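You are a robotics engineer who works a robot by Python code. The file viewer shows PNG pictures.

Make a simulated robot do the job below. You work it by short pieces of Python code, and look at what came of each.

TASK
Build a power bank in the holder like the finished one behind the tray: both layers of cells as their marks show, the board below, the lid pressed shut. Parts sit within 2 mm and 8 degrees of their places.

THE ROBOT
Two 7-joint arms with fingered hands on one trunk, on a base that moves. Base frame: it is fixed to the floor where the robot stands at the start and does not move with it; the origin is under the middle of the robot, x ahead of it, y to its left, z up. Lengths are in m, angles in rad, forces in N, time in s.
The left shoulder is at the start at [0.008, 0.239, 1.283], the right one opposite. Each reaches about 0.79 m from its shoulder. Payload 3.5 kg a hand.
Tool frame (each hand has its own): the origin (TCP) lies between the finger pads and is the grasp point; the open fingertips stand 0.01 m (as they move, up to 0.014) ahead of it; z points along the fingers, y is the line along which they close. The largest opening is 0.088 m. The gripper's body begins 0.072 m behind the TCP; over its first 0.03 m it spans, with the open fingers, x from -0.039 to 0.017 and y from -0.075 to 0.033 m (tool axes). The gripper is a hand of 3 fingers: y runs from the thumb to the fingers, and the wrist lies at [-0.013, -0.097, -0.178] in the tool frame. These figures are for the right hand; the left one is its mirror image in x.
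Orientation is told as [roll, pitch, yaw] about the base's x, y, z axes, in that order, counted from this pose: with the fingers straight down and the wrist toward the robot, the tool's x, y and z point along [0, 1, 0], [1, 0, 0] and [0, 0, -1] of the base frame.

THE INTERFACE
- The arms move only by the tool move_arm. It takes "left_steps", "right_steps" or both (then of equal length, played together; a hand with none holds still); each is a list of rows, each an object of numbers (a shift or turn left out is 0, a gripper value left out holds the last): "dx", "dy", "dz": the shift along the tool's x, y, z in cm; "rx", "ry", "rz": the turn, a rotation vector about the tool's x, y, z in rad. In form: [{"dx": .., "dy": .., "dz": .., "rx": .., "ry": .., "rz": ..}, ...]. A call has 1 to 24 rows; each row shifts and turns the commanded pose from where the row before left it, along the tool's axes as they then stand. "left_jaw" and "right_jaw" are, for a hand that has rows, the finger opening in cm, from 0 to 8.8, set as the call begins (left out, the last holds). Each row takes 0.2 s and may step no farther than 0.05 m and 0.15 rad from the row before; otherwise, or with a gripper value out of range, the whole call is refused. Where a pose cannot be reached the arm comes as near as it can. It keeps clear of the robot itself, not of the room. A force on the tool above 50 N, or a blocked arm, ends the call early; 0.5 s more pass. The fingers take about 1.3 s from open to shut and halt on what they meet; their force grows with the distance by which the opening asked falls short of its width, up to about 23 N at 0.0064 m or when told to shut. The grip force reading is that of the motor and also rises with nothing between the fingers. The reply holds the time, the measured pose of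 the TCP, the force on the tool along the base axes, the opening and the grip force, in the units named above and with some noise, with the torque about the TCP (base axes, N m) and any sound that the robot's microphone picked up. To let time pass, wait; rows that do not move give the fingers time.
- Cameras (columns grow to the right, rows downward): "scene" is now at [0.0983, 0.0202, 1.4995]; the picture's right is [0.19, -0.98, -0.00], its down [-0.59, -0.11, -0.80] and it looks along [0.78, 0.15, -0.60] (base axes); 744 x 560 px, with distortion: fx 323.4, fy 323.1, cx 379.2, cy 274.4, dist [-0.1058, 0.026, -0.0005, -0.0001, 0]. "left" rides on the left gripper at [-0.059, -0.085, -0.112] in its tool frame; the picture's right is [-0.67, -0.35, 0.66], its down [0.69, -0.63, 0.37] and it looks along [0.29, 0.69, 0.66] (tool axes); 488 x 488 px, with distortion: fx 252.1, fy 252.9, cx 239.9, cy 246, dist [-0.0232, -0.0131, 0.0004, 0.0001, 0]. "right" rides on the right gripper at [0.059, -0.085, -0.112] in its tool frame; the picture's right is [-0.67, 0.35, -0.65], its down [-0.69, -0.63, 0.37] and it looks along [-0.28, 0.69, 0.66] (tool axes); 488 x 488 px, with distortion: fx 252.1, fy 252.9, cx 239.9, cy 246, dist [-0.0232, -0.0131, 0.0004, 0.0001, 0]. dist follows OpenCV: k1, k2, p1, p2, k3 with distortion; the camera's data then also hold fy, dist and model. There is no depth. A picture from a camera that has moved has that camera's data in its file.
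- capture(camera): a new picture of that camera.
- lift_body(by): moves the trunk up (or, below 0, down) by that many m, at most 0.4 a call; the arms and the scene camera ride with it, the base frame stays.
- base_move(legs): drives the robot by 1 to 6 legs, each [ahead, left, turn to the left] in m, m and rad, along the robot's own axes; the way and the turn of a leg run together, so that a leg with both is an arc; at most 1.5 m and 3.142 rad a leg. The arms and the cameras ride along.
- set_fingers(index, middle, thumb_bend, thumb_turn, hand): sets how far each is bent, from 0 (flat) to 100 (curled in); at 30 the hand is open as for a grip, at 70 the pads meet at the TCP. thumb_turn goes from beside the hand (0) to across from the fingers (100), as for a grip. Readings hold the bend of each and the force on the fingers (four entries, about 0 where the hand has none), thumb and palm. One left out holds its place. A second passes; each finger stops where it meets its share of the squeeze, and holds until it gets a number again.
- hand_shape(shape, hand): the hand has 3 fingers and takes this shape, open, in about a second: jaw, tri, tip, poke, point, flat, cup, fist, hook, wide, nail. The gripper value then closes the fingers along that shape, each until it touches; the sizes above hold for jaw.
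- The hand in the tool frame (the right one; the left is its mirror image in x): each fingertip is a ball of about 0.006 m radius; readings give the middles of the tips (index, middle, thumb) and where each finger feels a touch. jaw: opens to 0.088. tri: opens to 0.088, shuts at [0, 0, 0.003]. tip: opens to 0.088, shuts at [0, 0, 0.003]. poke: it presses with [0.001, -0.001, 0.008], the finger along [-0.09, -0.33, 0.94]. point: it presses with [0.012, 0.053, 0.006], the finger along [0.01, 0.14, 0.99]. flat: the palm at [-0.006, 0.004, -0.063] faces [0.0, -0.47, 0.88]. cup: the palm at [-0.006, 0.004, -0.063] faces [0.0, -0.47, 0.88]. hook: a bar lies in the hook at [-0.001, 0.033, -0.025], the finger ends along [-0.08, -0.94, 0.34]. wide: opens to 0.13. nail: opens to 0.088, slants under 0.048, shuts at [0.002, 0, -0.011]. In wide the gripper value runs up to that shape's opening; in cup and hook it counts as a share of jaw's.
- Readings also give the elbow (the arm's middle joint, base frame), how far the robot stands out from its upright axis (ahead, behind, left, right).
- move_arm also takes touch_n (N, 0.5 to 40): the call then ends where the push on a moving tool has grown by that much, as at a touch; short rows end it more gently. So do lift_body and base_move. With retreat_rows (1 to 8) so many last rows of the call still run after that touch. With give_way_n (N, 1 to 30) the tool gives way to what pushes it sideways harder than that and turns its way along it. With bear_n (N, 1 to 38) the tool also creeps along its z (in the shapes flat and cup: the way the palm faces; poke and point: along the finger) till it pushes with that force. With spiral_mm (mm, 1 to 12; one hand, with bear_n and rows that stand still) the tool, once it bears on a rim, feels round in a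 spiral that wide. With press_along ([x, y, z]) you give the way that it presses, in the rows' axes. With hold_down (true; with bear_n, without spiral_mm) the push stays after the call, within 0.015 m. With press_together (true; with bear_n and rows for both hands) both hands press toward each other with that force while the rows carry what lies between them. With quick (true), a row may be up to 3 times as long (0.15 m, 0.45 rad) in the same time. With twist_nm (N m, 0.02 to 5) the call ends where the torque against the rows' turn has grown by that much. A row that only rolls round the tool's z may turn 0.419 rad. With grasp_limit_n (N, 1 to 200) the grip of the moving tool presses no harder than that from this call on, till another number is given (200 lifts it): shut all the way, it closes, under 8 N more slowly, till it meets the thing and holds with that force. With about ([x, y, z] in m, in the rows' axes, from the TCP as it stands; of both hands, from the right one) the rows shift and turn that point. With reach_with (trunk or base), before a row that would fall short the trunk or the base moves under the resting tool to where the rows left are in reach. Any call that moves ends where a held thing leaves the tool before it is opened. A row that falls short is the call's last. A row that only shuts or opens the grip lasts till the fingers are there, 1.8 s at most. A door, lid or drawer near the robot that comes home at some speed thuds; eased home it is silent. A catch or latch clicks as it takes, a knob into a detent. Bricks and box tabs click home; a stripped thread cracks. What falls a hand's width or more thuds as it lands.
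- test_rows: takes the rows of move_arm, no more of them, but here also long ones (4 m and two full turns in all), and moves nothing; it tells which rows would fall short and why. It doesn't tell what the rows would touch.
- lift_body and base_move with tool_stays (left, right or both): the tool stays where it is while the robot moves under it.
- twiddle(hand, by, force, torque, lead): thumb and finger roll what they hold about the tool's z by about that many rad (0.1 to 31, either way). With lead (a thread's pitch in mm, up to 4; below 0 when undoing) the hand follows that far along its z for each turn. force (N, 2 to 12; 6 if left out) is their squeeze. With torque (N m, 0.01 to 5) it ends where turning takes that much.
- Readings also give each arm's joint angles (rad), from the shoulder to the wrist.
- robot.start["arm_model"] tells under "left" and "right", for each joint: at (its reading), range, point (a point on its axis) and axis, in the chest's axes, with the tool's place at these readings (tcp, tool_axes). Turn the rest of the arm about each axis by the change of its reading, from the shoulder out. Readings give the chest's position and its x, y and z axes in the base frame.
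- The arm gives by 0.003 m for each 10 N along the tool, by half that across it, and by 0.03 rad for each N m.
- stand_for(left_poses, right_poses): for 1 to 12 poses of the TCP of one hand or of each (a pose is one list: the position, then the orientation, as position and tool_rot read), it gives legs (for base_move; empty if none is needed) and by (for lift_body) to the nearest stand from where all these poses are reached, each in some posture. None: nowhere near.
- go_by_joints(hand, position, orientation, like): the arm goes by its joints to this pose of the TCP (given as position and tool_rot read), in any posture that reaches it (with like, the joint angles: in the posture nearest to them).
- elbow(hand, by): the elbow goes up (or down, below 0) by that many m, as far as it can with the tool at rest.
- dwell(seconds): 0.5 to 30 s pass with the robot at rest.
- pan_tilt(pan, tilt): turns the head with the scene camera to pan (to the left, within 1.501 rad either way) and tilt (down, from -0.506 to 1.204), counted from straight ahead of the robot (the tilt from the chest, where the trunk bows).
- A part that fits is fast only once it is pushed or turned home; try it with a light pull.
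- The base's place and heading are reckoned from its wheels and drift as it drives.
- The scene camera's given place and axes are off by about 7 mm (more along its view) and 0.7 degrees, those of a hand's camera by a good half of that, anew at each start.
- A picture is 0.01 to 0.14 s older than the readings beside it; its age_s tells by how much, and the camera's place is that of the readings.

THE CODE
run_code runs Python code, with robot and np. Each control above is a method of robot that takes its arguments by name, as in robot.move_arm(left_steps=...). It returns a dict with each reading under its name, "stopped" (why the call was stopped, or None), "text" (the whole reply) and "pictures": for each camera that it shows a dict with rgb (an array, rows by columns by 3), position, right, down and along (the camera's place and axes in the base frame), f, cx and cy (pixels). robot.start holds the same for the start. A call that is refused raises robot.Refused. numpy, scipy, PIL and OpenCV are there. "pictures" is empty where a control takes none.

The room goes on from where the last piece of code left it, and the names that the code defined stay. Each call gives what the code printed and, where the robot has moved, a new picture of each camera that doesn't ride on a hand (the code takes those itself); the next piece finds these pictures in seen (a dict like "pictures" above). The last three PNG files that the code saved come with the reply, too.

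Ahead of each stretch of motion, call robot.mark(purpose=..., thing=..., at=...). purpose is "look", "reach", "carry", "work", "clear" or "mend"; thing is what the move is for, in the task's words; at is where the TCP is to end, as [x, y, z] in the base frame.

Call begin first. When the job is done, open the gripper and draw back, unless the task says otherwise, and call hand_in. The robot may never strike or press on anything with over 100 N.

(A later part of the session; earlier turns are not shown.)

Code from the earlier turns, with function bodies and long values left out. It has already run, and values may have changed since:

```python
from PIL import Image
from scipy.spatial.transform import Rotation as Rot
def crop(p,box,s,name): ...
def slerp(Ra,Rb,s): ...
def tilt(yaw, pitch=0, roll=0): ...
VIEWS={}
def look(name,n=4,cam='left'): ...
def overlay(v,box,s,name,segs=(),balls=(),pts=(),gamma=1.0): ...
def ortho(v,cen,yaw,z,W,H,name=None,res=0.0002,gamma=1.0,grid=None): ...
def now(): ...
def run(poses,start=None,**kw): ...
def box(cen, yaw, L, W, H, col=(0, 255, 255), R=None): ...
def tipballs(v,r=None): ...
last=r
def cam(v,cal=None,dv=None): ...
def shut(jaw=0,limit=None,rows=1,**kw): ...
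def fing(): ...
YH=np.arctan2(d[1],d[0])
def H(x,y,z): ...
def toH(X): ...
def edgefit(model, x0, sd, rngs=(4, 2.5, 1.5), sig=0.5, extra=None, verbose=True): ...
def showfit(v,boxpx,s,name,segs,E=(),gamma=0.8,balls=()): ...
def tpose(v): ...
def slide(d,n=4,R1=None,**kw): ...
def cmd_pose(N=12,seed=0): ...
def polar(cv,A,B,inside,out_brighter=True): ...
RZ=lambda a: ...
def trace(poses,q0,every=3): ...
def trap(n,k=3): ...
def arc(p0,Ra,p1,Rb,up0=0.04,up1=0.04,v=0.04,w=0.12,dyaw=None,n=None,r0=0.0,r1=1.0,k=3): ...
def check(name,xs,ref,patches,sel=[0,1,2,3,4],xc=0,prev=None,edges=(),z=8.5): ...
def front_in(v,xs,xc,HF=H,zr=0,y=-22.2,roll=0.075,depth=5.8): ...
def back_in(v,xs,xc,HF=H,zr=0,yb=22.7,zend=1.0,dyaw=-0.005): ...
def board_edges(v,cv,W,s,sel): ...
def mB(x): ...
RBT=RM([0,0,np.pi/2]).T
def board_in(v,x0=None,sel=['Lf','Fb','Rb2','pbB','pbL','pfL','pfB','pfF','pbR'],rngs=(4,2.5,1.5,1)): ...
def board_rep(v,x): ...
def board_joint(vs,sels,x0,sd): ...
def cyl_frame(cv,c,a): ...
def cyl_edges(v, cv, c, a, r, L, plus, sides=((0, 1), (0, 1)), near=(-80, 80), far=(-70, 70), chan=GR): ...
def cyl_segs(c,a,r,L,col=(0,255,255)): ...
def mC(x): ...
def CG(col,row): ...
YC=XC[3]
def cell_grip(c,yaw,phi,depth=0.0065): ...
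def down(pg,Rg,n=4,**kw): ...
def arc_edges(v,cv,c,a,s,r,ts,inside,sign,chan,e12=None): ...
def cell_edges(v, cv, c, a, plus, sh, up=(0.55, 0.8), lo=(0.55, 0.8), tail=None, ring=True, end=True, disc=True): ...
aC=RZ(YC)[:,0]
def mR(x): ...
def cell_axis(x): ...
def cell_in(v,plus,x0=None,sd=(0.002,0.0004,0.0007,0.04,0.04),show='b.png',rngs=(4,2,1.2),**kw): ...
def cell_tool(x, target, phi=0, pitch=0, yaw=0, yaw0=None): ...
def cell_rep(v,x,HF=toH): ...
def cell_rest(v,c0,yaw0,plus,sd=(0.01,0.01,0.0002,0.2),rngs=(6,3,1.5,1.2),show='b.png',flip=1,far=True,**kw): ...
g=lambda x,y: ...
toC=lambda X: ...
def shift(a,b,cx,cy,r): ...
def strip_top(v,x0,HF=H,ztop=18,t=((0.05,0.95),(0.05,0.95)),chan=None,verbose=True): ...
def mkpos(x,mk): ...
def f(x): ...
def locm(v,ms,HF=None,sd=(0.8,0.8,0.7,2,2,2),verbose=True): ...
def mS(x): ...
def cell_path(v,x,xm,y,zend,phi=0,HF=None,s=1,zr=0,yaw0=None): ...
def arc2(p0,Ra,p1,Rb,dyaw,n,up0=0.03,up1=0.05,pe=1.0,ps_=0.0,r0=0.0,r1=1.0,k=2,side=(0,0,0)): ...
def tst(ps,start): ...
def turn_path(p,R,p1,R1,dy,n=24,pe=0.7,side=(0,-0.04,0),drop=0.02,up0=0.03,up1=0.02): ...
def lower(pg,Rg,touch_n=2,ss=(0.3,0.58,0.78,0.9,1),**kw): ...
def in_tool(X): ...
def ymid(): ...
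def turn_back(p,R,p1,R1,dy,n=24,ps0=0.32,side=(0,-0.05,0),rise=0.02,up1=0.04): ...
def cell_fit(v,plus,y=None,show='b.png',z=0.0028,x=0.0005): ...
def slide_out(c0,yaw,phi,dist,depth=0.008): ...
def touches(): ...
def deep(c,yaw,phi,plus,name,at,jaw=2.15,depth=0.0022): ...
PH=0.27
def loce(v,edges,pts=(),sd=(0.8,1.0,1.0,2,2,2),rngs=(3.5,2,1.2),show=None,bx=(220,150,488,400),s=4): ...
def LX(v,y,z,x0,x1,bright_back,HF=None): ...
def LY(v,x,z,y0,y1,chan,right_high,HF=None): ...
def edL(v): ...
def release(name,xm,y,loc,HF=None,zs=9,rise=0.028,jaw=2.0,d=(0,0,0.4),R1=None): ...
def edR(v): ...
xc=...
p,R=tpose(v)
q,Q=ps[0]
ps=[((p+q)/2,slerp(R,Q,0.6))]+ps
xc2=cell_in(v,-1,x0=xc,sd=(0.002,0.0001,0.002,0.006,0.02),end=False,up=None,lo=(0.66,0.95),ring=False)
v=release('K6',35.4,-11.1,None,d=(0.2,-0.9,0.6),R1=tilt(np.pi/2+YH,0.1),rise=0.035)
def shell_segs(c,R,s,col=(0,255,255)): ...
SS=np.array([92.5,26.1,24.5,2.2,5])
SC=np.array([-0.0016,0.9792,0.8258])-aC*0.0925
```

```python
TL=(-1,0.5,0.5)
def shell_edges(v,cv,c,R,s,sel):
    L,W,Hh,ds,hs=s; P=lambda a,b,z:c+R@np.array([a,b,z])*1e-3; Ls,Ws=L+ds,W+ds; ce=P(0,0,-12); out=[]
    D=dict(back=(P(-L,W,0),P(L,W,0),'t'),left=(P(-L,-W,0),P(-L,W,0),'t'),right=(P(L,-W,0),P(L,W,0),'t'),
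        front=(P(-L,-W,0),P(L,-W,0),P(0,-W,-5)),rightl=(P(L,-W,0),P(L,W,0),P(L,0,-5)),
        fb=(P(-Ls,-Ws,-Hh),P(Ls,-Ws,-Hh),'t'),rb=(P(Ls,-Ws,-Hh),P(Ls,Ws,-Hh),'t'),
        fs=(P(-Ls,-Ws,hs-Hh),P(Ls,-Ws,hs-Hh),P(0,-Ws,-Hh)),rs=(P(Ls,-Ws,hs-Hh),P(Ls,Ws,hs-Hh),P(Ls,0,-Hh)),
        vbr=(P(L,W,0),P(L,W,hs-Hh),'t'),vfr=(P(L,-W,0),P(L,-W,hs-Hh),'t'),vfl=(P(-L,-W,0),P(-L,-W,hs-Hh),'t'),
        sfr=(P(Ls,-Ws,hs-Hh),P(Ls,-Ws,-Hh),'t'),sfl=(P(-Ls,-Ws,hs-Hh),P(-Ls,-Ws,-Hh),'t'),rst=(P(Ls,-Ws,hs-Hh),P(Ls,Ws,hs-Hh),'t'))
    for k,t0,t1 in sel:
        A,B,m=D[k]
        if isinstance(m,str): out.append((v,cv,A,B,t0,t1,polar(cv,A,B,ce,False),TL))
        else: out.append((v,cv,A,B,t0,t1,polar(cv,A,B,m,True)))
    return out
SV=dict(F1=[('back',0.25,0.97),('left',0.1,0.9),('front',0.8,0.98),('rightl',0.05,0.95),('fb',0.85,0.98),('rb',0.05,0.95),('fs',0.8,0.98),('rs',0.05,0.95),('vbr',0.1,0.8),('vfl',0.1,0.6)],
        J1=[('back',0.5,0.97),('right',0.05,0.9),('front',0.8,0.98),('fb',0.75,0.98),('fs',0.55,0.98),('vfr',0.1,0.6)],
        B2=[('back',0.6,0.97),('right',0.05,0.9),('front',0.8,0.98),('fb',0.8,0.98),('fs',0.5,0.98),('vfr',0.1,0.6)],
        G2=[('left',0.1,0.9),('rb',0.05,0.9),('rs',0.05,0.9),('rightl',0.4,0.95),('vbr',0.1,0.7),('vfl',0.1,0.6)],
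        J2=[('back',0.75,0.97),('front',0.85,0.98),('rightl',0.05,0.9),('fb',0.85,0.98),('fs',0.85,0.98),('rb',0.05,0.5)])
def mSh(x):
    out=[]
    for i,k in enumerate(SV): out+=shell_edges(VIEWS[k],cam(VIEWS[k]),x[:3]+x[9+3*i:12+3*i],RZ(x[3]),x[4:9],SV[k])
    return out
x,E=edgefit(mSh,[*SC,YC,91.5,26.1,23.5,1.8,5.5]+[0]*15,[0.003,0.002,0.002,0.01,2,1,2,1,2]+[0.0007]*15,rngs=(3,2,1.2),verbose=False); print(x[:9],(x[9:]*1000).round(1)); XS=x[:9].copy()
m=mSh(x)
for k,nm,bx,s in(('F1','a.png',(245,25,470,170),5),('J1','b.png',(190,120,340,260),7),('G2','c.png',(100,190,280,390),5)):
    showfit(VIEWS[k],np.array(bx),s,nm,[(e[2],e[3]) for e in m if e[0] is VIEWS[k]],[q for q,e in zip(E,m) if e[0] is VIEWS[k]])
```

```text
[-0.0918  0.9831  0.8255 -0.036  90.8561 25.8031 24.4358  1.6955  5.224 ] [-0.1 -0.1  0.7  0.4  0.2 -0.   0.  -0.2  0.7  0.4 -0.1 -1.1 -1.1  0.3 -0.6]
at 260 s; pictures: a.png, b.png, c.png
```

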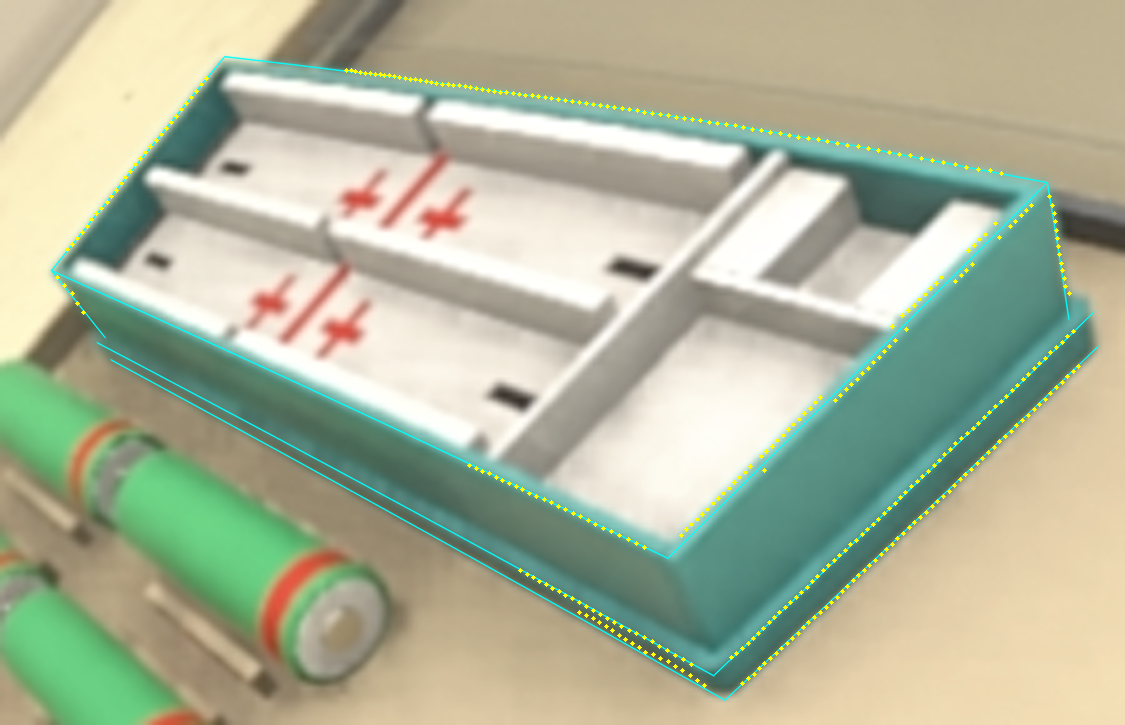

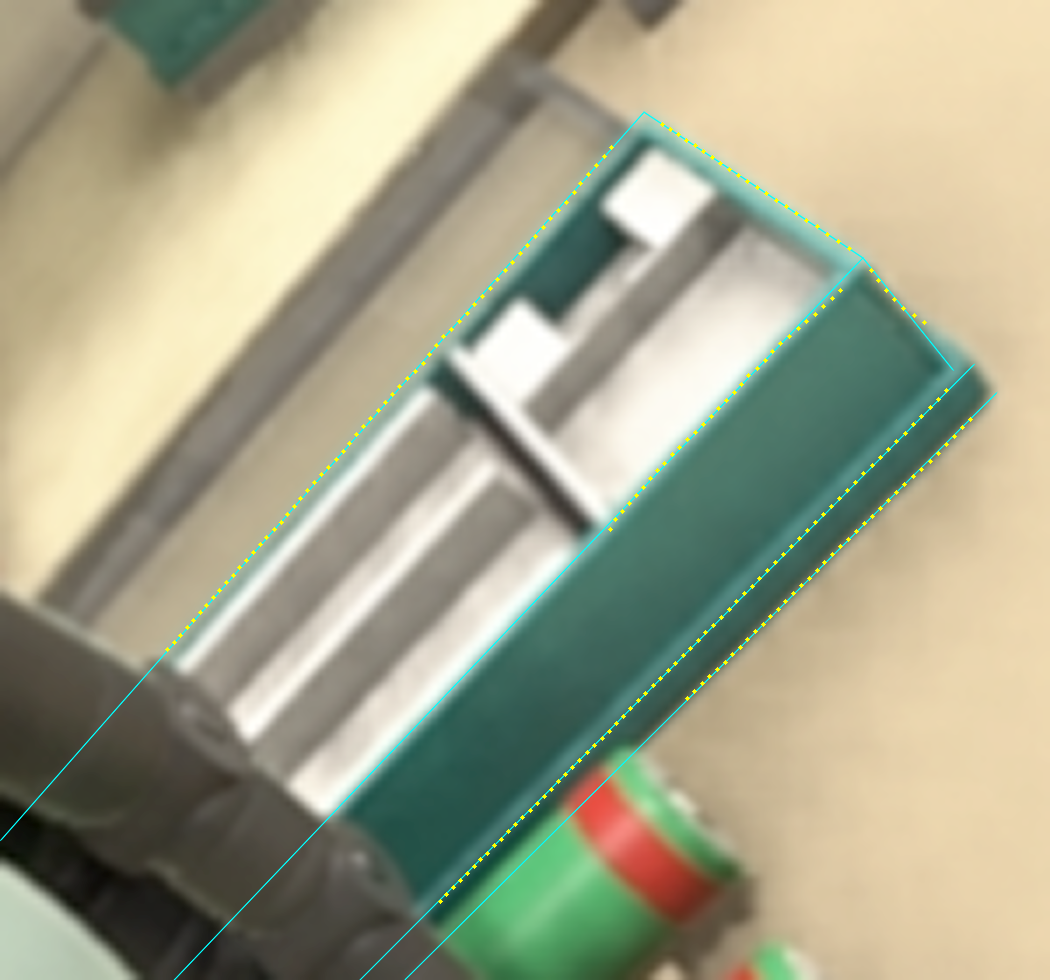

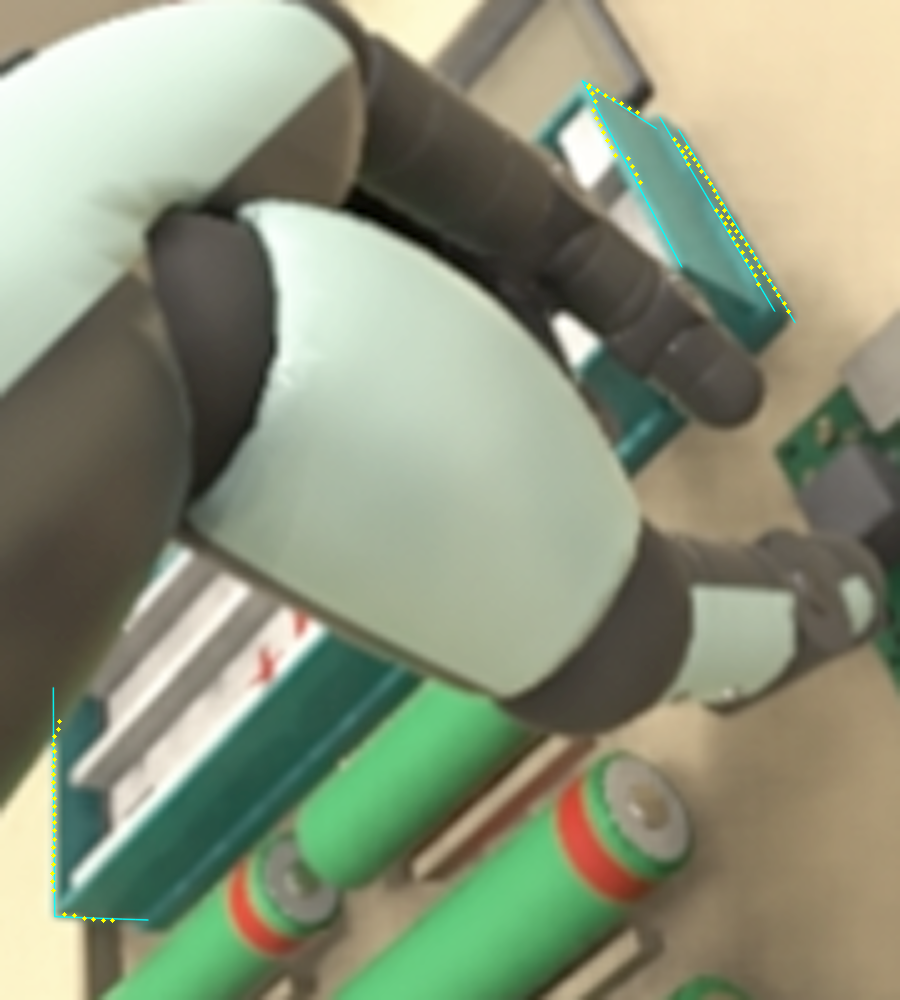

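```python
SC=XS[:3]-aC*0.001; YS=XS[3]
Rg=tilt(np.pi/2+YS,0.0); pg=SC+aC*0.001+[0,0,-0.002]
robot.mark(purpose='reach',thing='upper shell',at=pg.round(4).tolist())
p,R,_=cmd_pose(); ps=arc(p,R,pg+[0,0,0.019],Rg,0.03,0.05); r=tst(ps,(p,R)); print(len(ps),r); assert r[2].startswith('every')
trace(ps,np.array(last['left_joint angles']),6)
run(ps,(p,R),left_jaw=5.7); fing()
v=look('M1',5); crop(v,(0,0,488,488),2,'a.png')
overlay(v,(130,130,420,430),3,'b.png',segs=shell_segs(XS[:3],RZ(YS),XS[4:9]),balls=tipballs(v))
```

```text
19 (np.float64(0.007), np.float64(3.93), 'every row is in reach')
0 [ 0.52 -0.03 -0.56  1.84  0.44 -2.53  2.11] 0.0 0.0 elb [0.13 0.51 0.91] wr [0.38 0.52 1.04]
6 [ 0.28  0.39 -0.19  2.21  0.73 -2.4   1.82] 0.0 0.0 elb [-0.01  0.57  0.9 ] wr [0.22 0.64 1.06]
12 [-0.03  0.8   0.31  1.98  0.94 -1.72  1.26] 0.0 0.0 elb [-0.16  0.58  0.97] wr [0.03 0.78 1.05]
18 [-0.01  0.92  0.46  1.37  1.04 -1.27  0.66] 0.0 0.0 elb [-0.17  0.61  1.  ] wr [-0.11  0.89  1.02]
t 264.2 stop: None p [-0.0948  0.9834  0.8403] rpy [-0.0062  0.0021  1.5324] F [0.1, 0.3, 0.2] M [0.02, 0.01, -0.02] w 0.0576 g 0.1 elb [-0.1863, 0.6068, 1.0088]
tips [[-0.005, 0.0339, 0.0041], [0.0097, 0.035, 0.003], [-0.0001, -0.0349, 0.0026]] ff [0.0, 0.0, 0.0, 0.1, 0.0, 0.0] q [-0.051, 0.962, 0.436, 1.401, 1.072, -1.243, 0.7]
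at 264 s; pictures: scene, a.png, b.png
```

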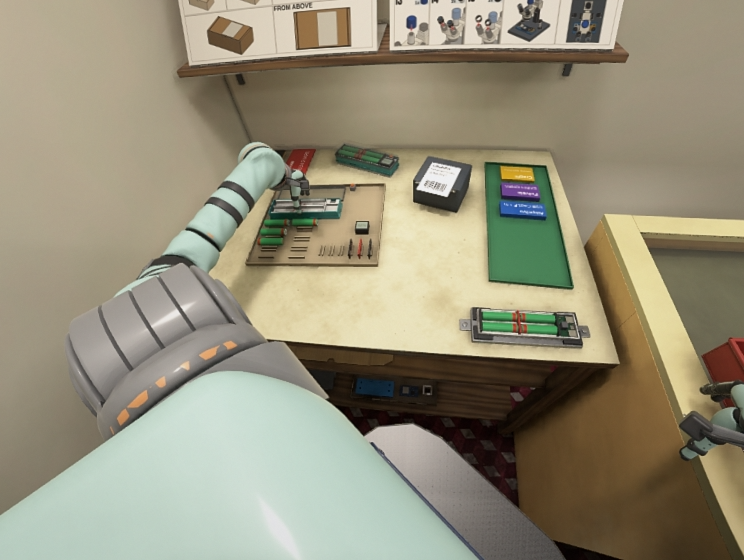

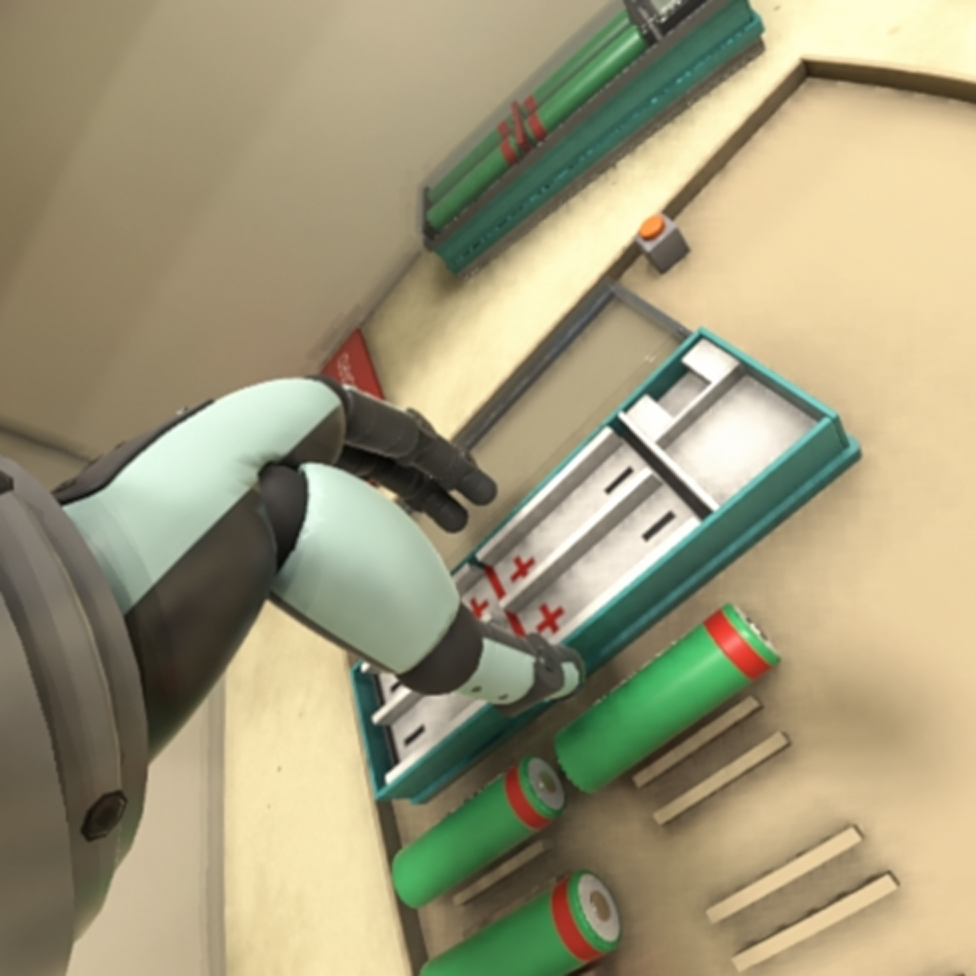

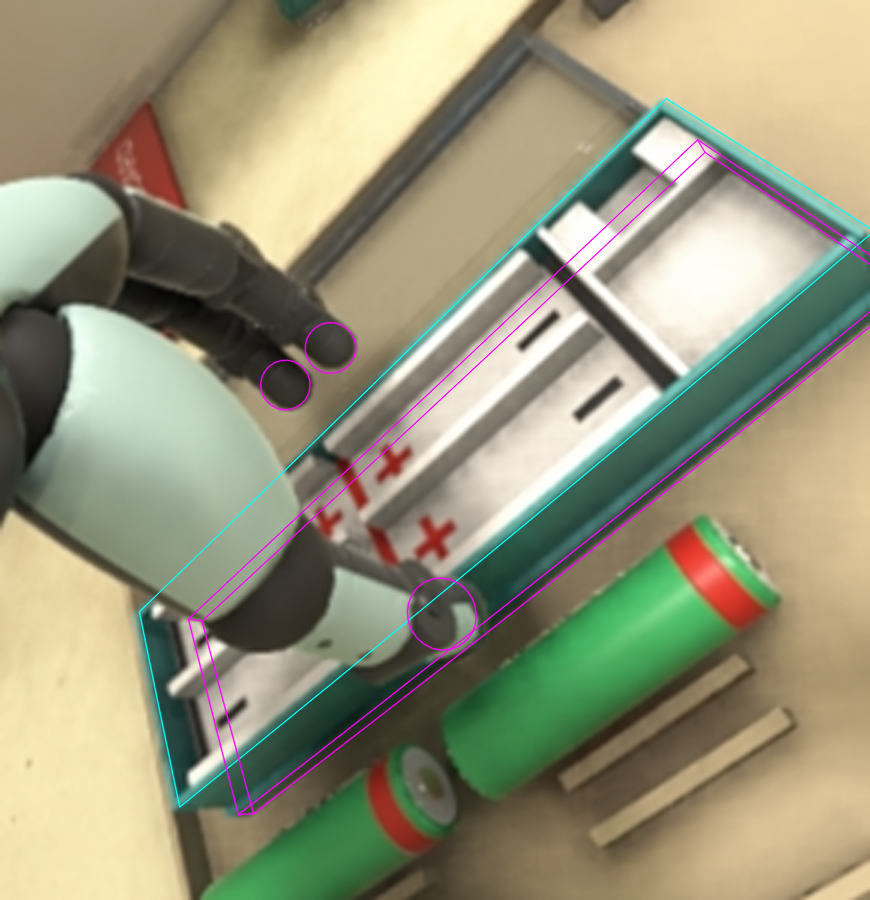

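```python
SV['M1']=[('back',0.52,0.97),('left',0.05,0.95),('right',0.05,0.95),('front',0.8,0.98),('fb',0.72,0.98),('fs',0.55,0.98),('fb',0.04,0.2),('vfr',0.1,0.6),('vfl',0.1,0.6)]
x,E=edgefit(mSh,[*XS]+[0]*18,[0.003,0.002,0.002,0.01,2,1,2,1,2]+[0.0007]*18,rngs=(2.5,1.5,1.2),verbose=False); print(x[:9],(x[9:]*1000).round(1)); XS=x[:9].copy()
v=VIEWS['M1']; SC=XS[:3]+x[-3:]; YS=XS[3]; print(SC)
ortho(v,SC[:2],YS,SC[2],0.2,0.066,'a.png',res=0.000125,grid=0.01)
ortho(v,SC[:2],YS,SC[2]-0.009,0.2,0.066,'b.png',res=0.000125,grid=0.01)
ortho(VIEWS['I9'],H(17.5,0,0)[:2],YH,H(0,0,9.2)[2],0.2,0.066,'c.png',res=0.000125,grid=0.01)
```

```text
[-0.0929  0.9835  0.8253 -0.0362 91.7724 26.0126 23.8443  1.8391  5.1733] [-0.3  0.2 -0.2  0.6 -0.4  0.3  0.3 -0.4  0.7  0.3  0.9 -2.  -0.7 -0.3 -0.3 -0.3  0.3  0.4]
[-0.0932  0.9838  0.8258]
at 264 s; pictures: a.png, b.png, c.png
```

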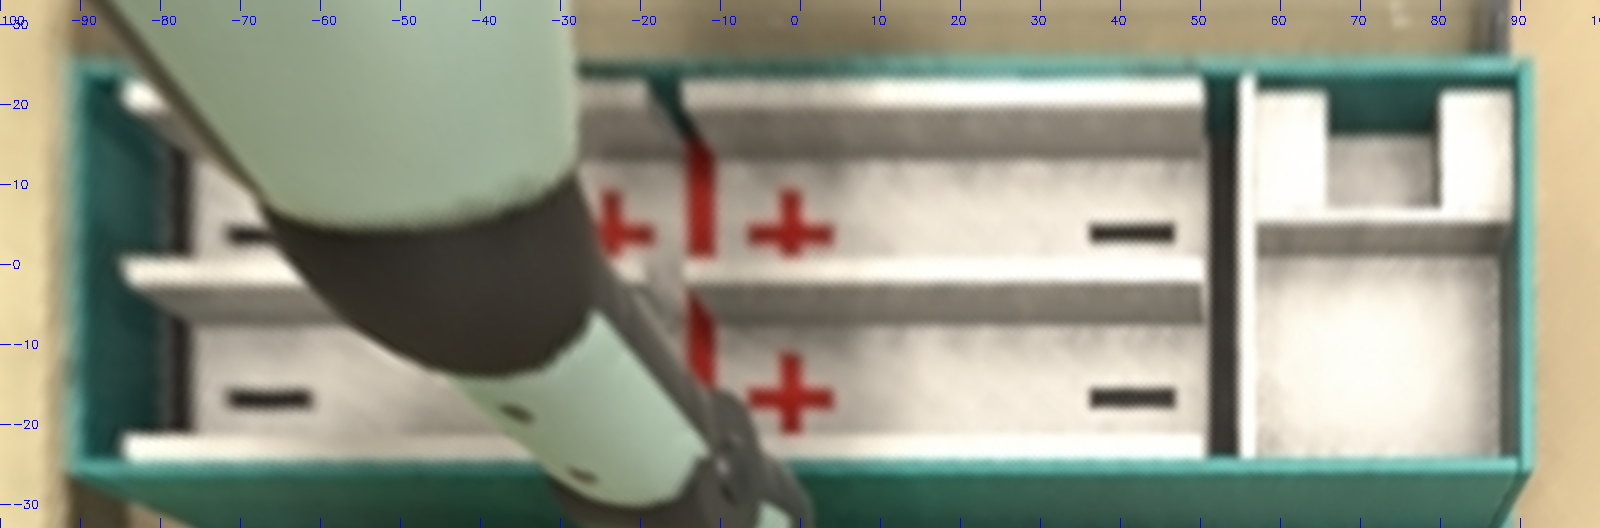

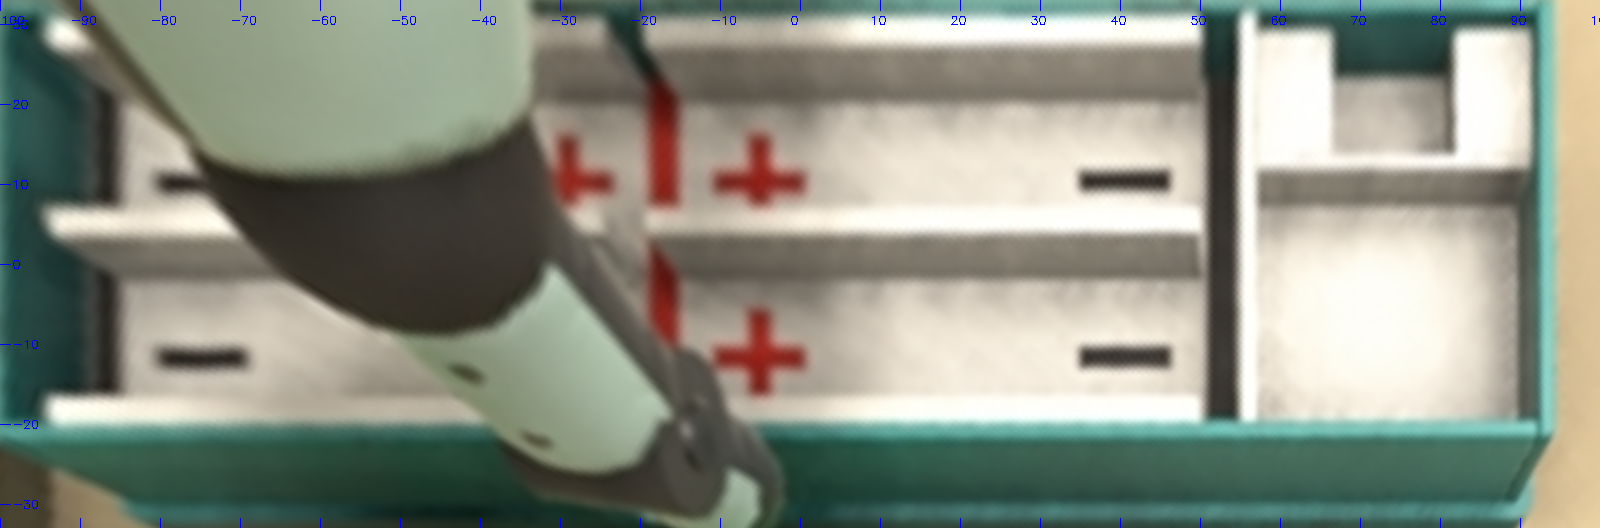

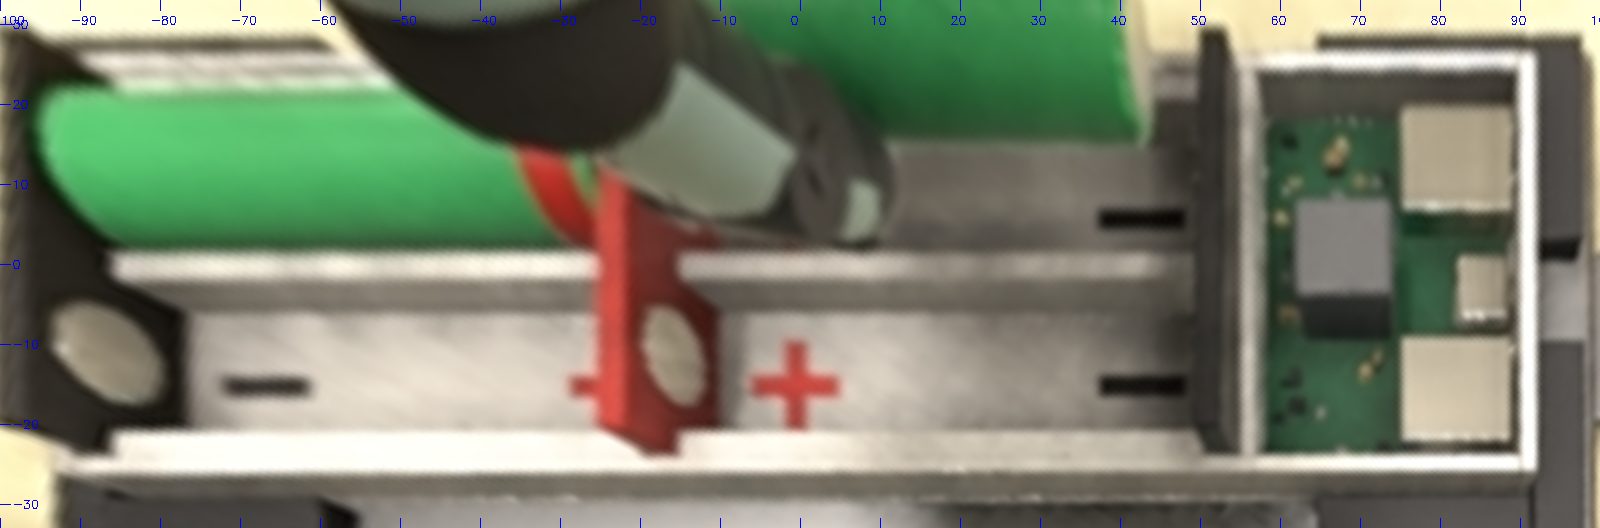

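```python
def lower(pg,Rg,touch_n=2,ss=(0.3,0.58,0.78,0.9,1),blend=0.5,**kw):
    p,R=now(); pc,Rc,_=cmd_pose(); p=p+(pc-p)*blend; R=slerp(R,Rc,blend)
    run([(p+(pg-p)*[min(1,2*s),min(1,2*s),s],slerp(R,Rg,min(1,2*s))) for s in ss],(p,R),touch_n=touch_n,**kw); fing()
SS=np.array([92.55,26.15,24.2,1.9,5.3])
def shell_rest(v,c0,sel):
    m=lambda x:shell_edges(v,cam(v),x[:3],RZ(x[3]),SS,sel)
    x,E=edgefit(m,[*c0,YS],[0.002,0.002,0.002,0.01],rngs=(2.5,1.5,1.2)); return x
xs=shell_rest(v,SC,SV['M1'])
pg=xs[:3]+aC*0.001; pg[1]=(xs[1]+SC[1])/2; pg[2]=0.8228
lower(pg,tilt(np.pi/2+YS,0.0)); print(in_tool(SC))
```

```text
fit [-0.0937  0.9846  0.8247 -0.0366] sd [0.     0.0001 0.0001 0.0007] rms 0.25 [84, 39, 49, 46, 60, 97, 8, 6, 6]
t 265.6 stop: None p [-0.093   0.9857  0.8238] rpy [0.0023 0.0046 1.5346] F [0.1, 0.7, 0.6] M [-0.01, 0.01, -0.01] w 0.0576 g 0.0 elb [-0.1802, 0.6081, 1.0061]
tips [[-0.005, 0.0339, 0.0041], [0.0097, 0.035, 0.003], [-0.0001, -0.0349, 0.0026]] ff [0.0, 0.0, 0.0, 0.1, 0.1, 0.0] q [-0.026, 0.941, 0.405, 1.36, 1.031, -1.201, 0.679]
[ 0.13 -1.88 -1.96]
at 266 s; pictures: scene
```

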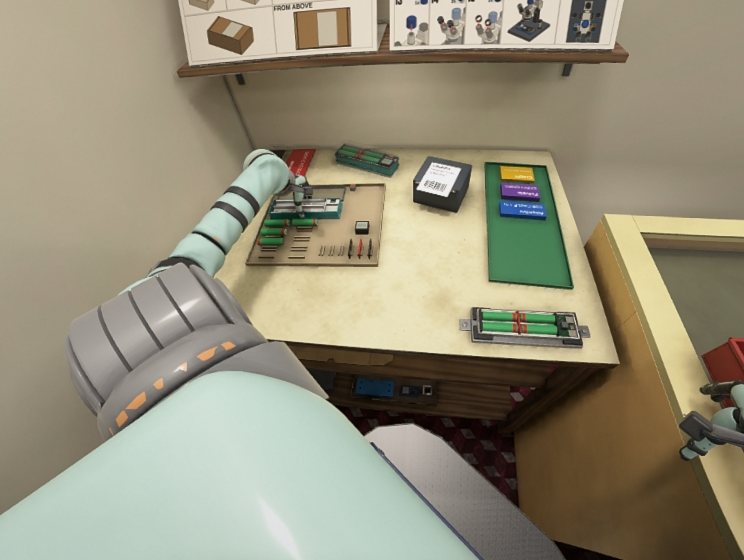

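```python
slide([0.0003,-0.0008,-0.0017],n=1,touch_n=2.5); fing()
shut(0,limit=10); fing()
v=look('M2',4)
SELH=[('back',0.6,0.97),('left',0.05,0.6),('right',0.05,0.95),('front',0.8,0.98),('fb',0.72,0.98),('fs',0.6,0.98),('vfr',0.1,0.6),('vfl',0.1,0.6)]
def shell_in(v,x0,sd=(0.002,0.0003,0.001,0.02,0.02,0.02),sel=None,show='b.png',rngs=(4,2.5,1.2)):
    p,R=tpose(v); cv=cam(v)
    m=lambda x:shell_edges(v,cv,p+R@x[:3],R@Rot.from_rotvec(x[3:6]).as_matrix()@RBT,SS,sel or SELH)
    x,E=edgefit(m,x0,sd,rngs=rngs,verbose=False); print('shell in tool',(x[:3]*1000).round(2),x[3:].round(4),[len(e) for e in E])
    if show: showfit(v,np.array((130,110,450,420)),3,show,[(e[2],e[3]) for e in m(x)],E)
    return x
x2=shell_in(v,[0.001,ymid(),-0.0025,0,0,0])
```

```text
t 266.2 stop: None p [-0.0933  0.9836  0.8211] rpy [0.0028 0.0022 1.5336] F [-0.4, -0.2, 0.5] M [0.0, -0.01, -0.01] w 0.0577 g 0.1 elb [-0.1801, 0.6086, 1.004]
   > left_touch: [-, -, [-0.0031, -0.0404, 0.0084]]
tips [[-0.005, 0.0339, 0.0041], [0.0097, 0.035, 0.003], [-0.0001, -0.0349, 0.0026]] ff [0.0, 0.0, 0.1, 0.1, 0.4, 0.0] q [-0.03, 0.937, 0.405, 1.363, 1.028, -1.197, 0.679]
t 267.4 stop: None p [-0.0934  0.9837  0.8209] rpy [0.0029 0.0023 1.5336] F [0.3, 0.0, -0.6] M [-0.01, 0.01, 0.03] w 0.0466 g 10.0 elb [-0.1801, 0.6086, 1.004]
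   > left_mean force: [0.02, 0.18, -0.02]
   > left_touch: [[-0.0047, 0.0267, 0.0031], [0.0089, 0.0258, 0.0026], [0.0001, -0.0258, 0.002]]
tips [[-0.0046, 0.0305, 0.0041], [0.0087, 0.0292, 0.0036], [0.0001, -0.0301, 0.002]] ff [5.8, 3.4, 0.0, 0.0, 9.1, 0.0] q [-0.03, 0.937, 0.405, 1.361, 1.028, -1.197, 0.679]
shell in tool [ 0.9  -0.09 -4.25] [-0.0045 -0.0041 -0.0117] [76, 27, 51, 52, 66, 96, 7, 7]
at 267 s; pictures: scene, b.png
```

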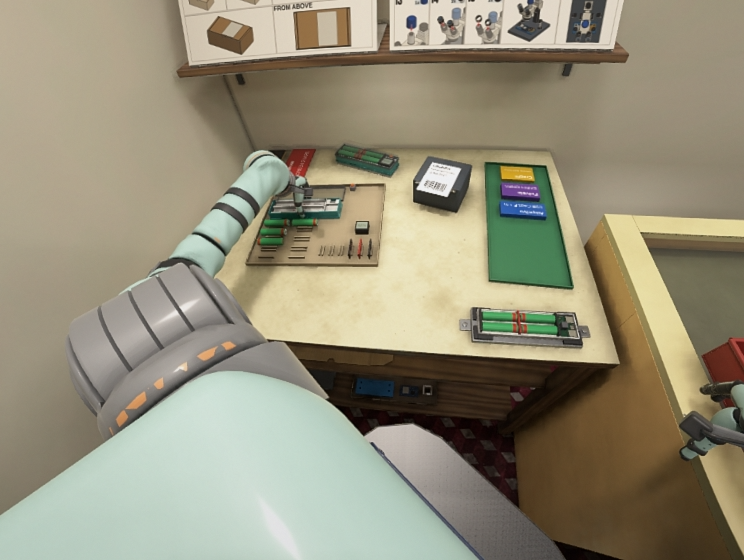

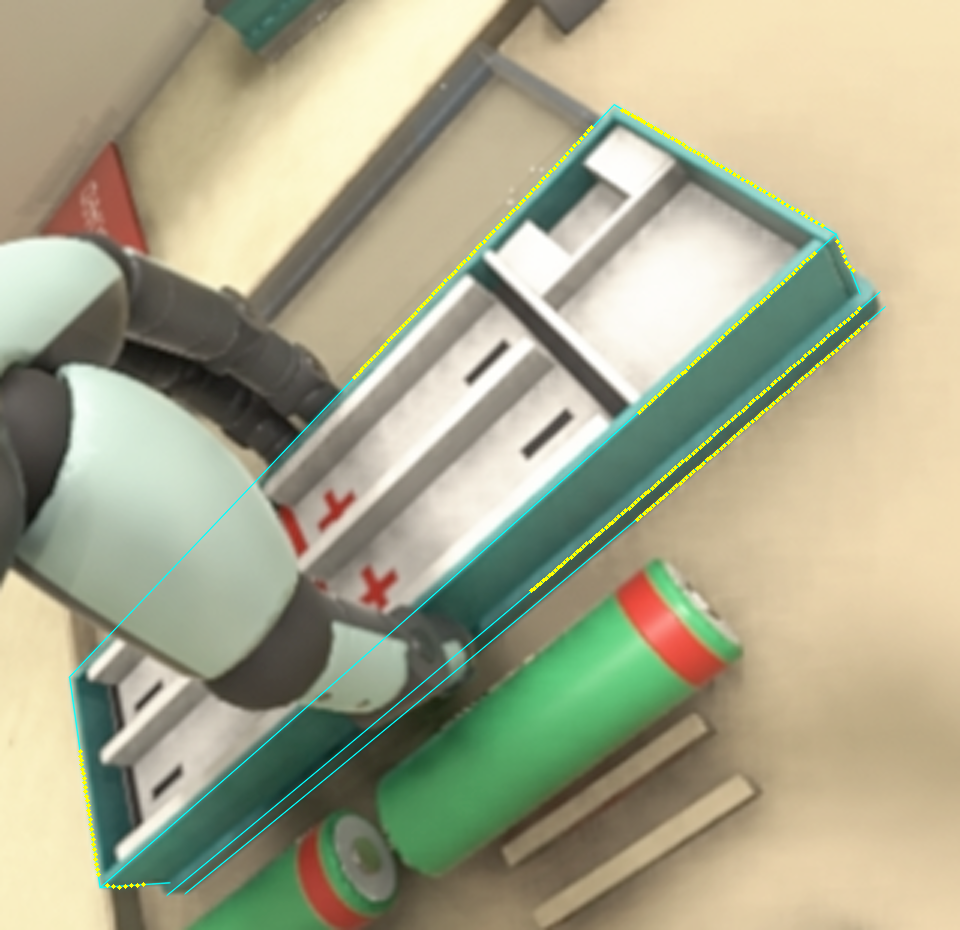

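```python
def Rcase(roll=0,pitch=0,yaw=0): # roll>0: front edge low; pitch>0: right end high
    return RZ(YH+yaw)@Rot.from_rotvec([0,-pitch,0]).as_matrix()@Rot.from_rotvec([roll,0,0]).as_matrix()
def part_tool(x,pl,target,Rp):
    # tool pose that puts the part's point pl (mm, part axes, from the top middle) at target with part axes Rp
    Rin=Rot.from_rotvec(x[3:6]).as_matrix()@RBT; R=Rp@Rin.T
    return np.array(target)-R@(x[:3]+Rin@np.array(pl)*1e-3),R
def part_pts(v,x,pls,HF=toH):
    p,R=tpose(v); Rin=Rot.from_rotvec(x[3:6]).as_matrix()@RBT
    return np.array([HF(p+R@(x[:3]+Rin@np.array(pl)*1e-3)) for pl in pls])
pt,Rt=part_tool(x2,(0,0,0),H(17.2,-1,53),Rcase(0.1))
robot.mark(purpose='carry',thing='upper shell',at=H(17.2,0,25).round(4).tolist())
p,R,_=cmd_pose(); a=p+[0,0,0.022]
ps=[(p+[0,0,0.005],R),(p+[0,0,0.013],R),(a,R)]+arc(a,R,pt,Rt,0.04,0.035,v=0.036); r=tst(ps,(p,R)); print(len(ps),r); assert r[2].startswith('every')
run(ps,(p,R)); fing()
v=look('M3',5); crop(v,(0,0,488,488),2,'a.png')
x3=shell_in(v,[x2[0],ymid(),*x2[2:]])
```

```text
23 (np.float64(0.006), np.float64(3.55), 'every row is in reach')
t 272.6 stop: None p [0.3938 0.643  0.8604] rpy [ 0.0018 -0.0841  1.4795] F [0.7, 0.4, -1.5] M [-0.02, -0.01, 0.03] w 0.0456 g 9.9 elb [0.1156, 0.5219, 0.8999]
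   > left_touch: [[-0.0054, 0.0246, 0.0036], [0.0092, 0.0248, 0.0035], [-0.0006, -0.0262, 0.0019]]
tips [[-0.0059, 0.0292, 0.0037], [0.0094, 0.0291, 0.0024], [0.0002, -0.0306, 0.0021]] ff [5.5, 4.1, 0.0, 0.0, 9.6, 0.1] q [0.503, 0.023, -0.562, 1.861, 0.463, -2.498, 2.093]
shell in tool [ 1.12 -0.9  -4.38] [ 0.003  -0.0305  0.008 ] [77, 27, 52, 54, 32, 0, 6, 7]
at 273 s; pictures: scene, a.png, b.png
```

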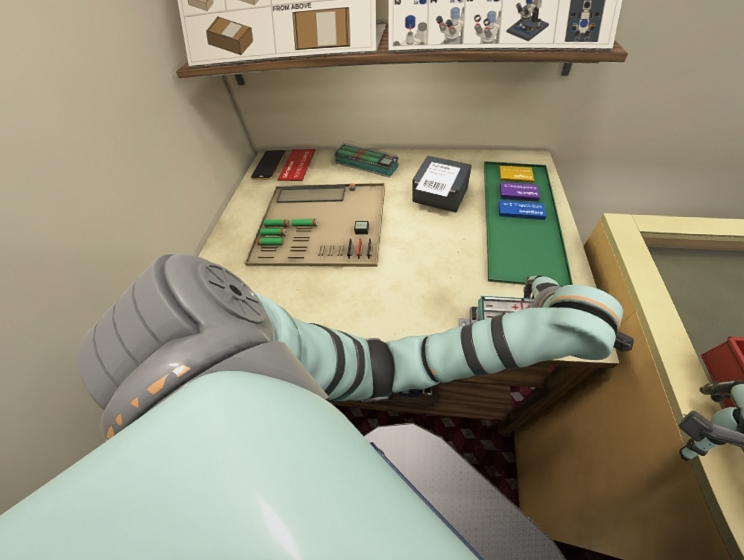

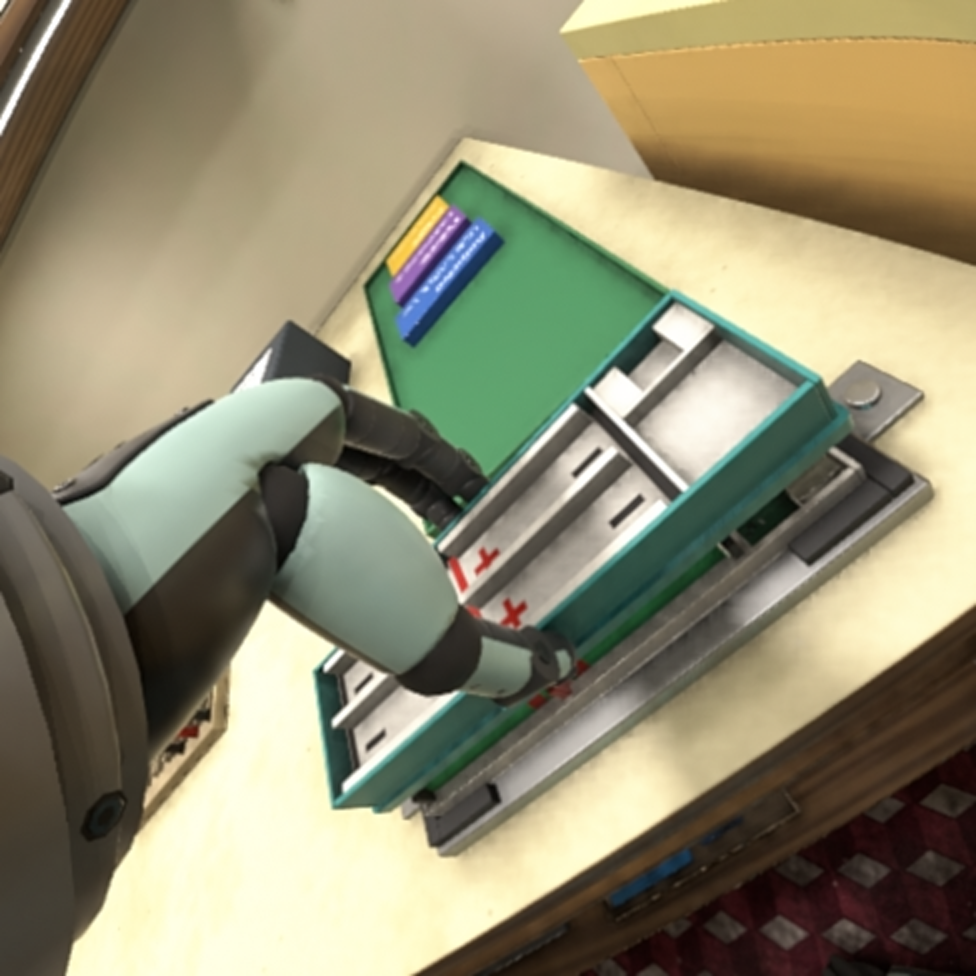

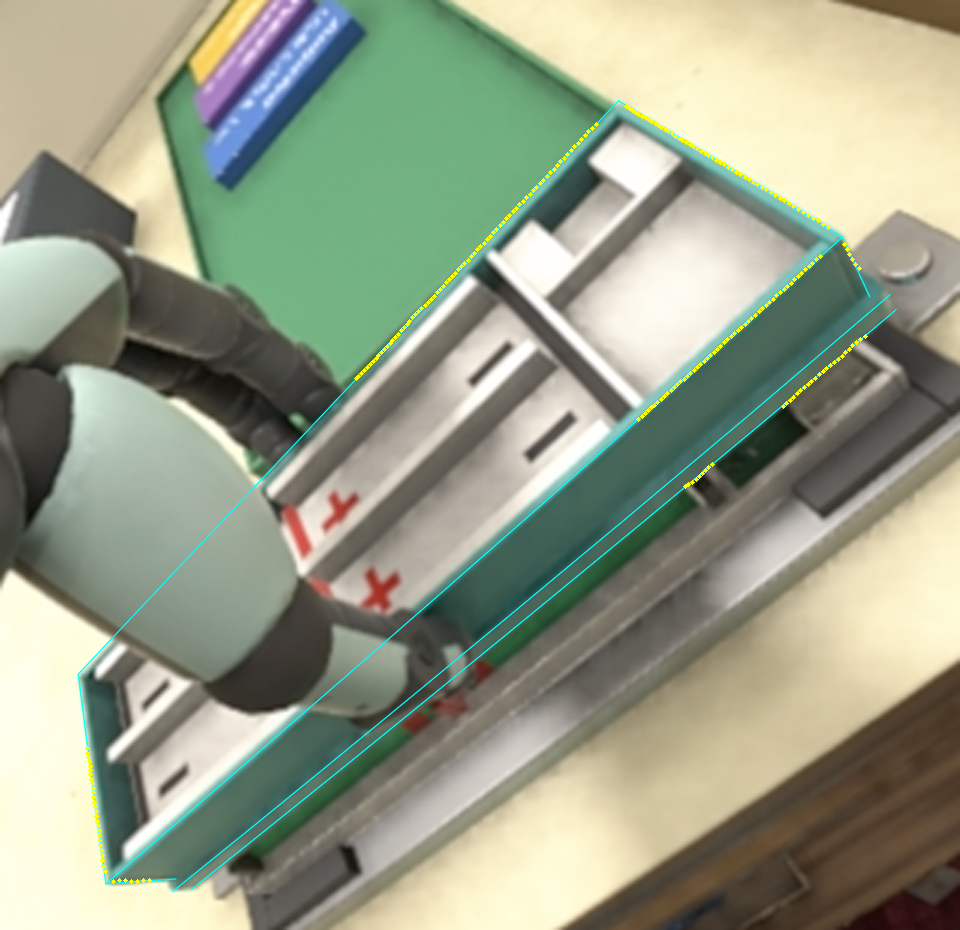

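```python
def rect2(vs,cen,z,W,Hh,name,res=0.0001,grid=0.005):
    Image.fromarray(np.vstack([ortho(VIEWS[k],cen[:2],YH,H(0,0,z)[2],W,Hh,None,res=res,grid=grid,gamma=0.7) for k in vs])).save(name)
rect2(['I9','K4','M3'],H(20,-36,0),3,0.22,0.04,'a.png',res=0.00014,grid=0.01)
rect2(['I9','K4','M3'],H(20,-36,0),-2,0.22,0.04,'b.png',res=0.00014,grid=0.01)
```

```text
at 273 s; pictures: a.png, b.png
```

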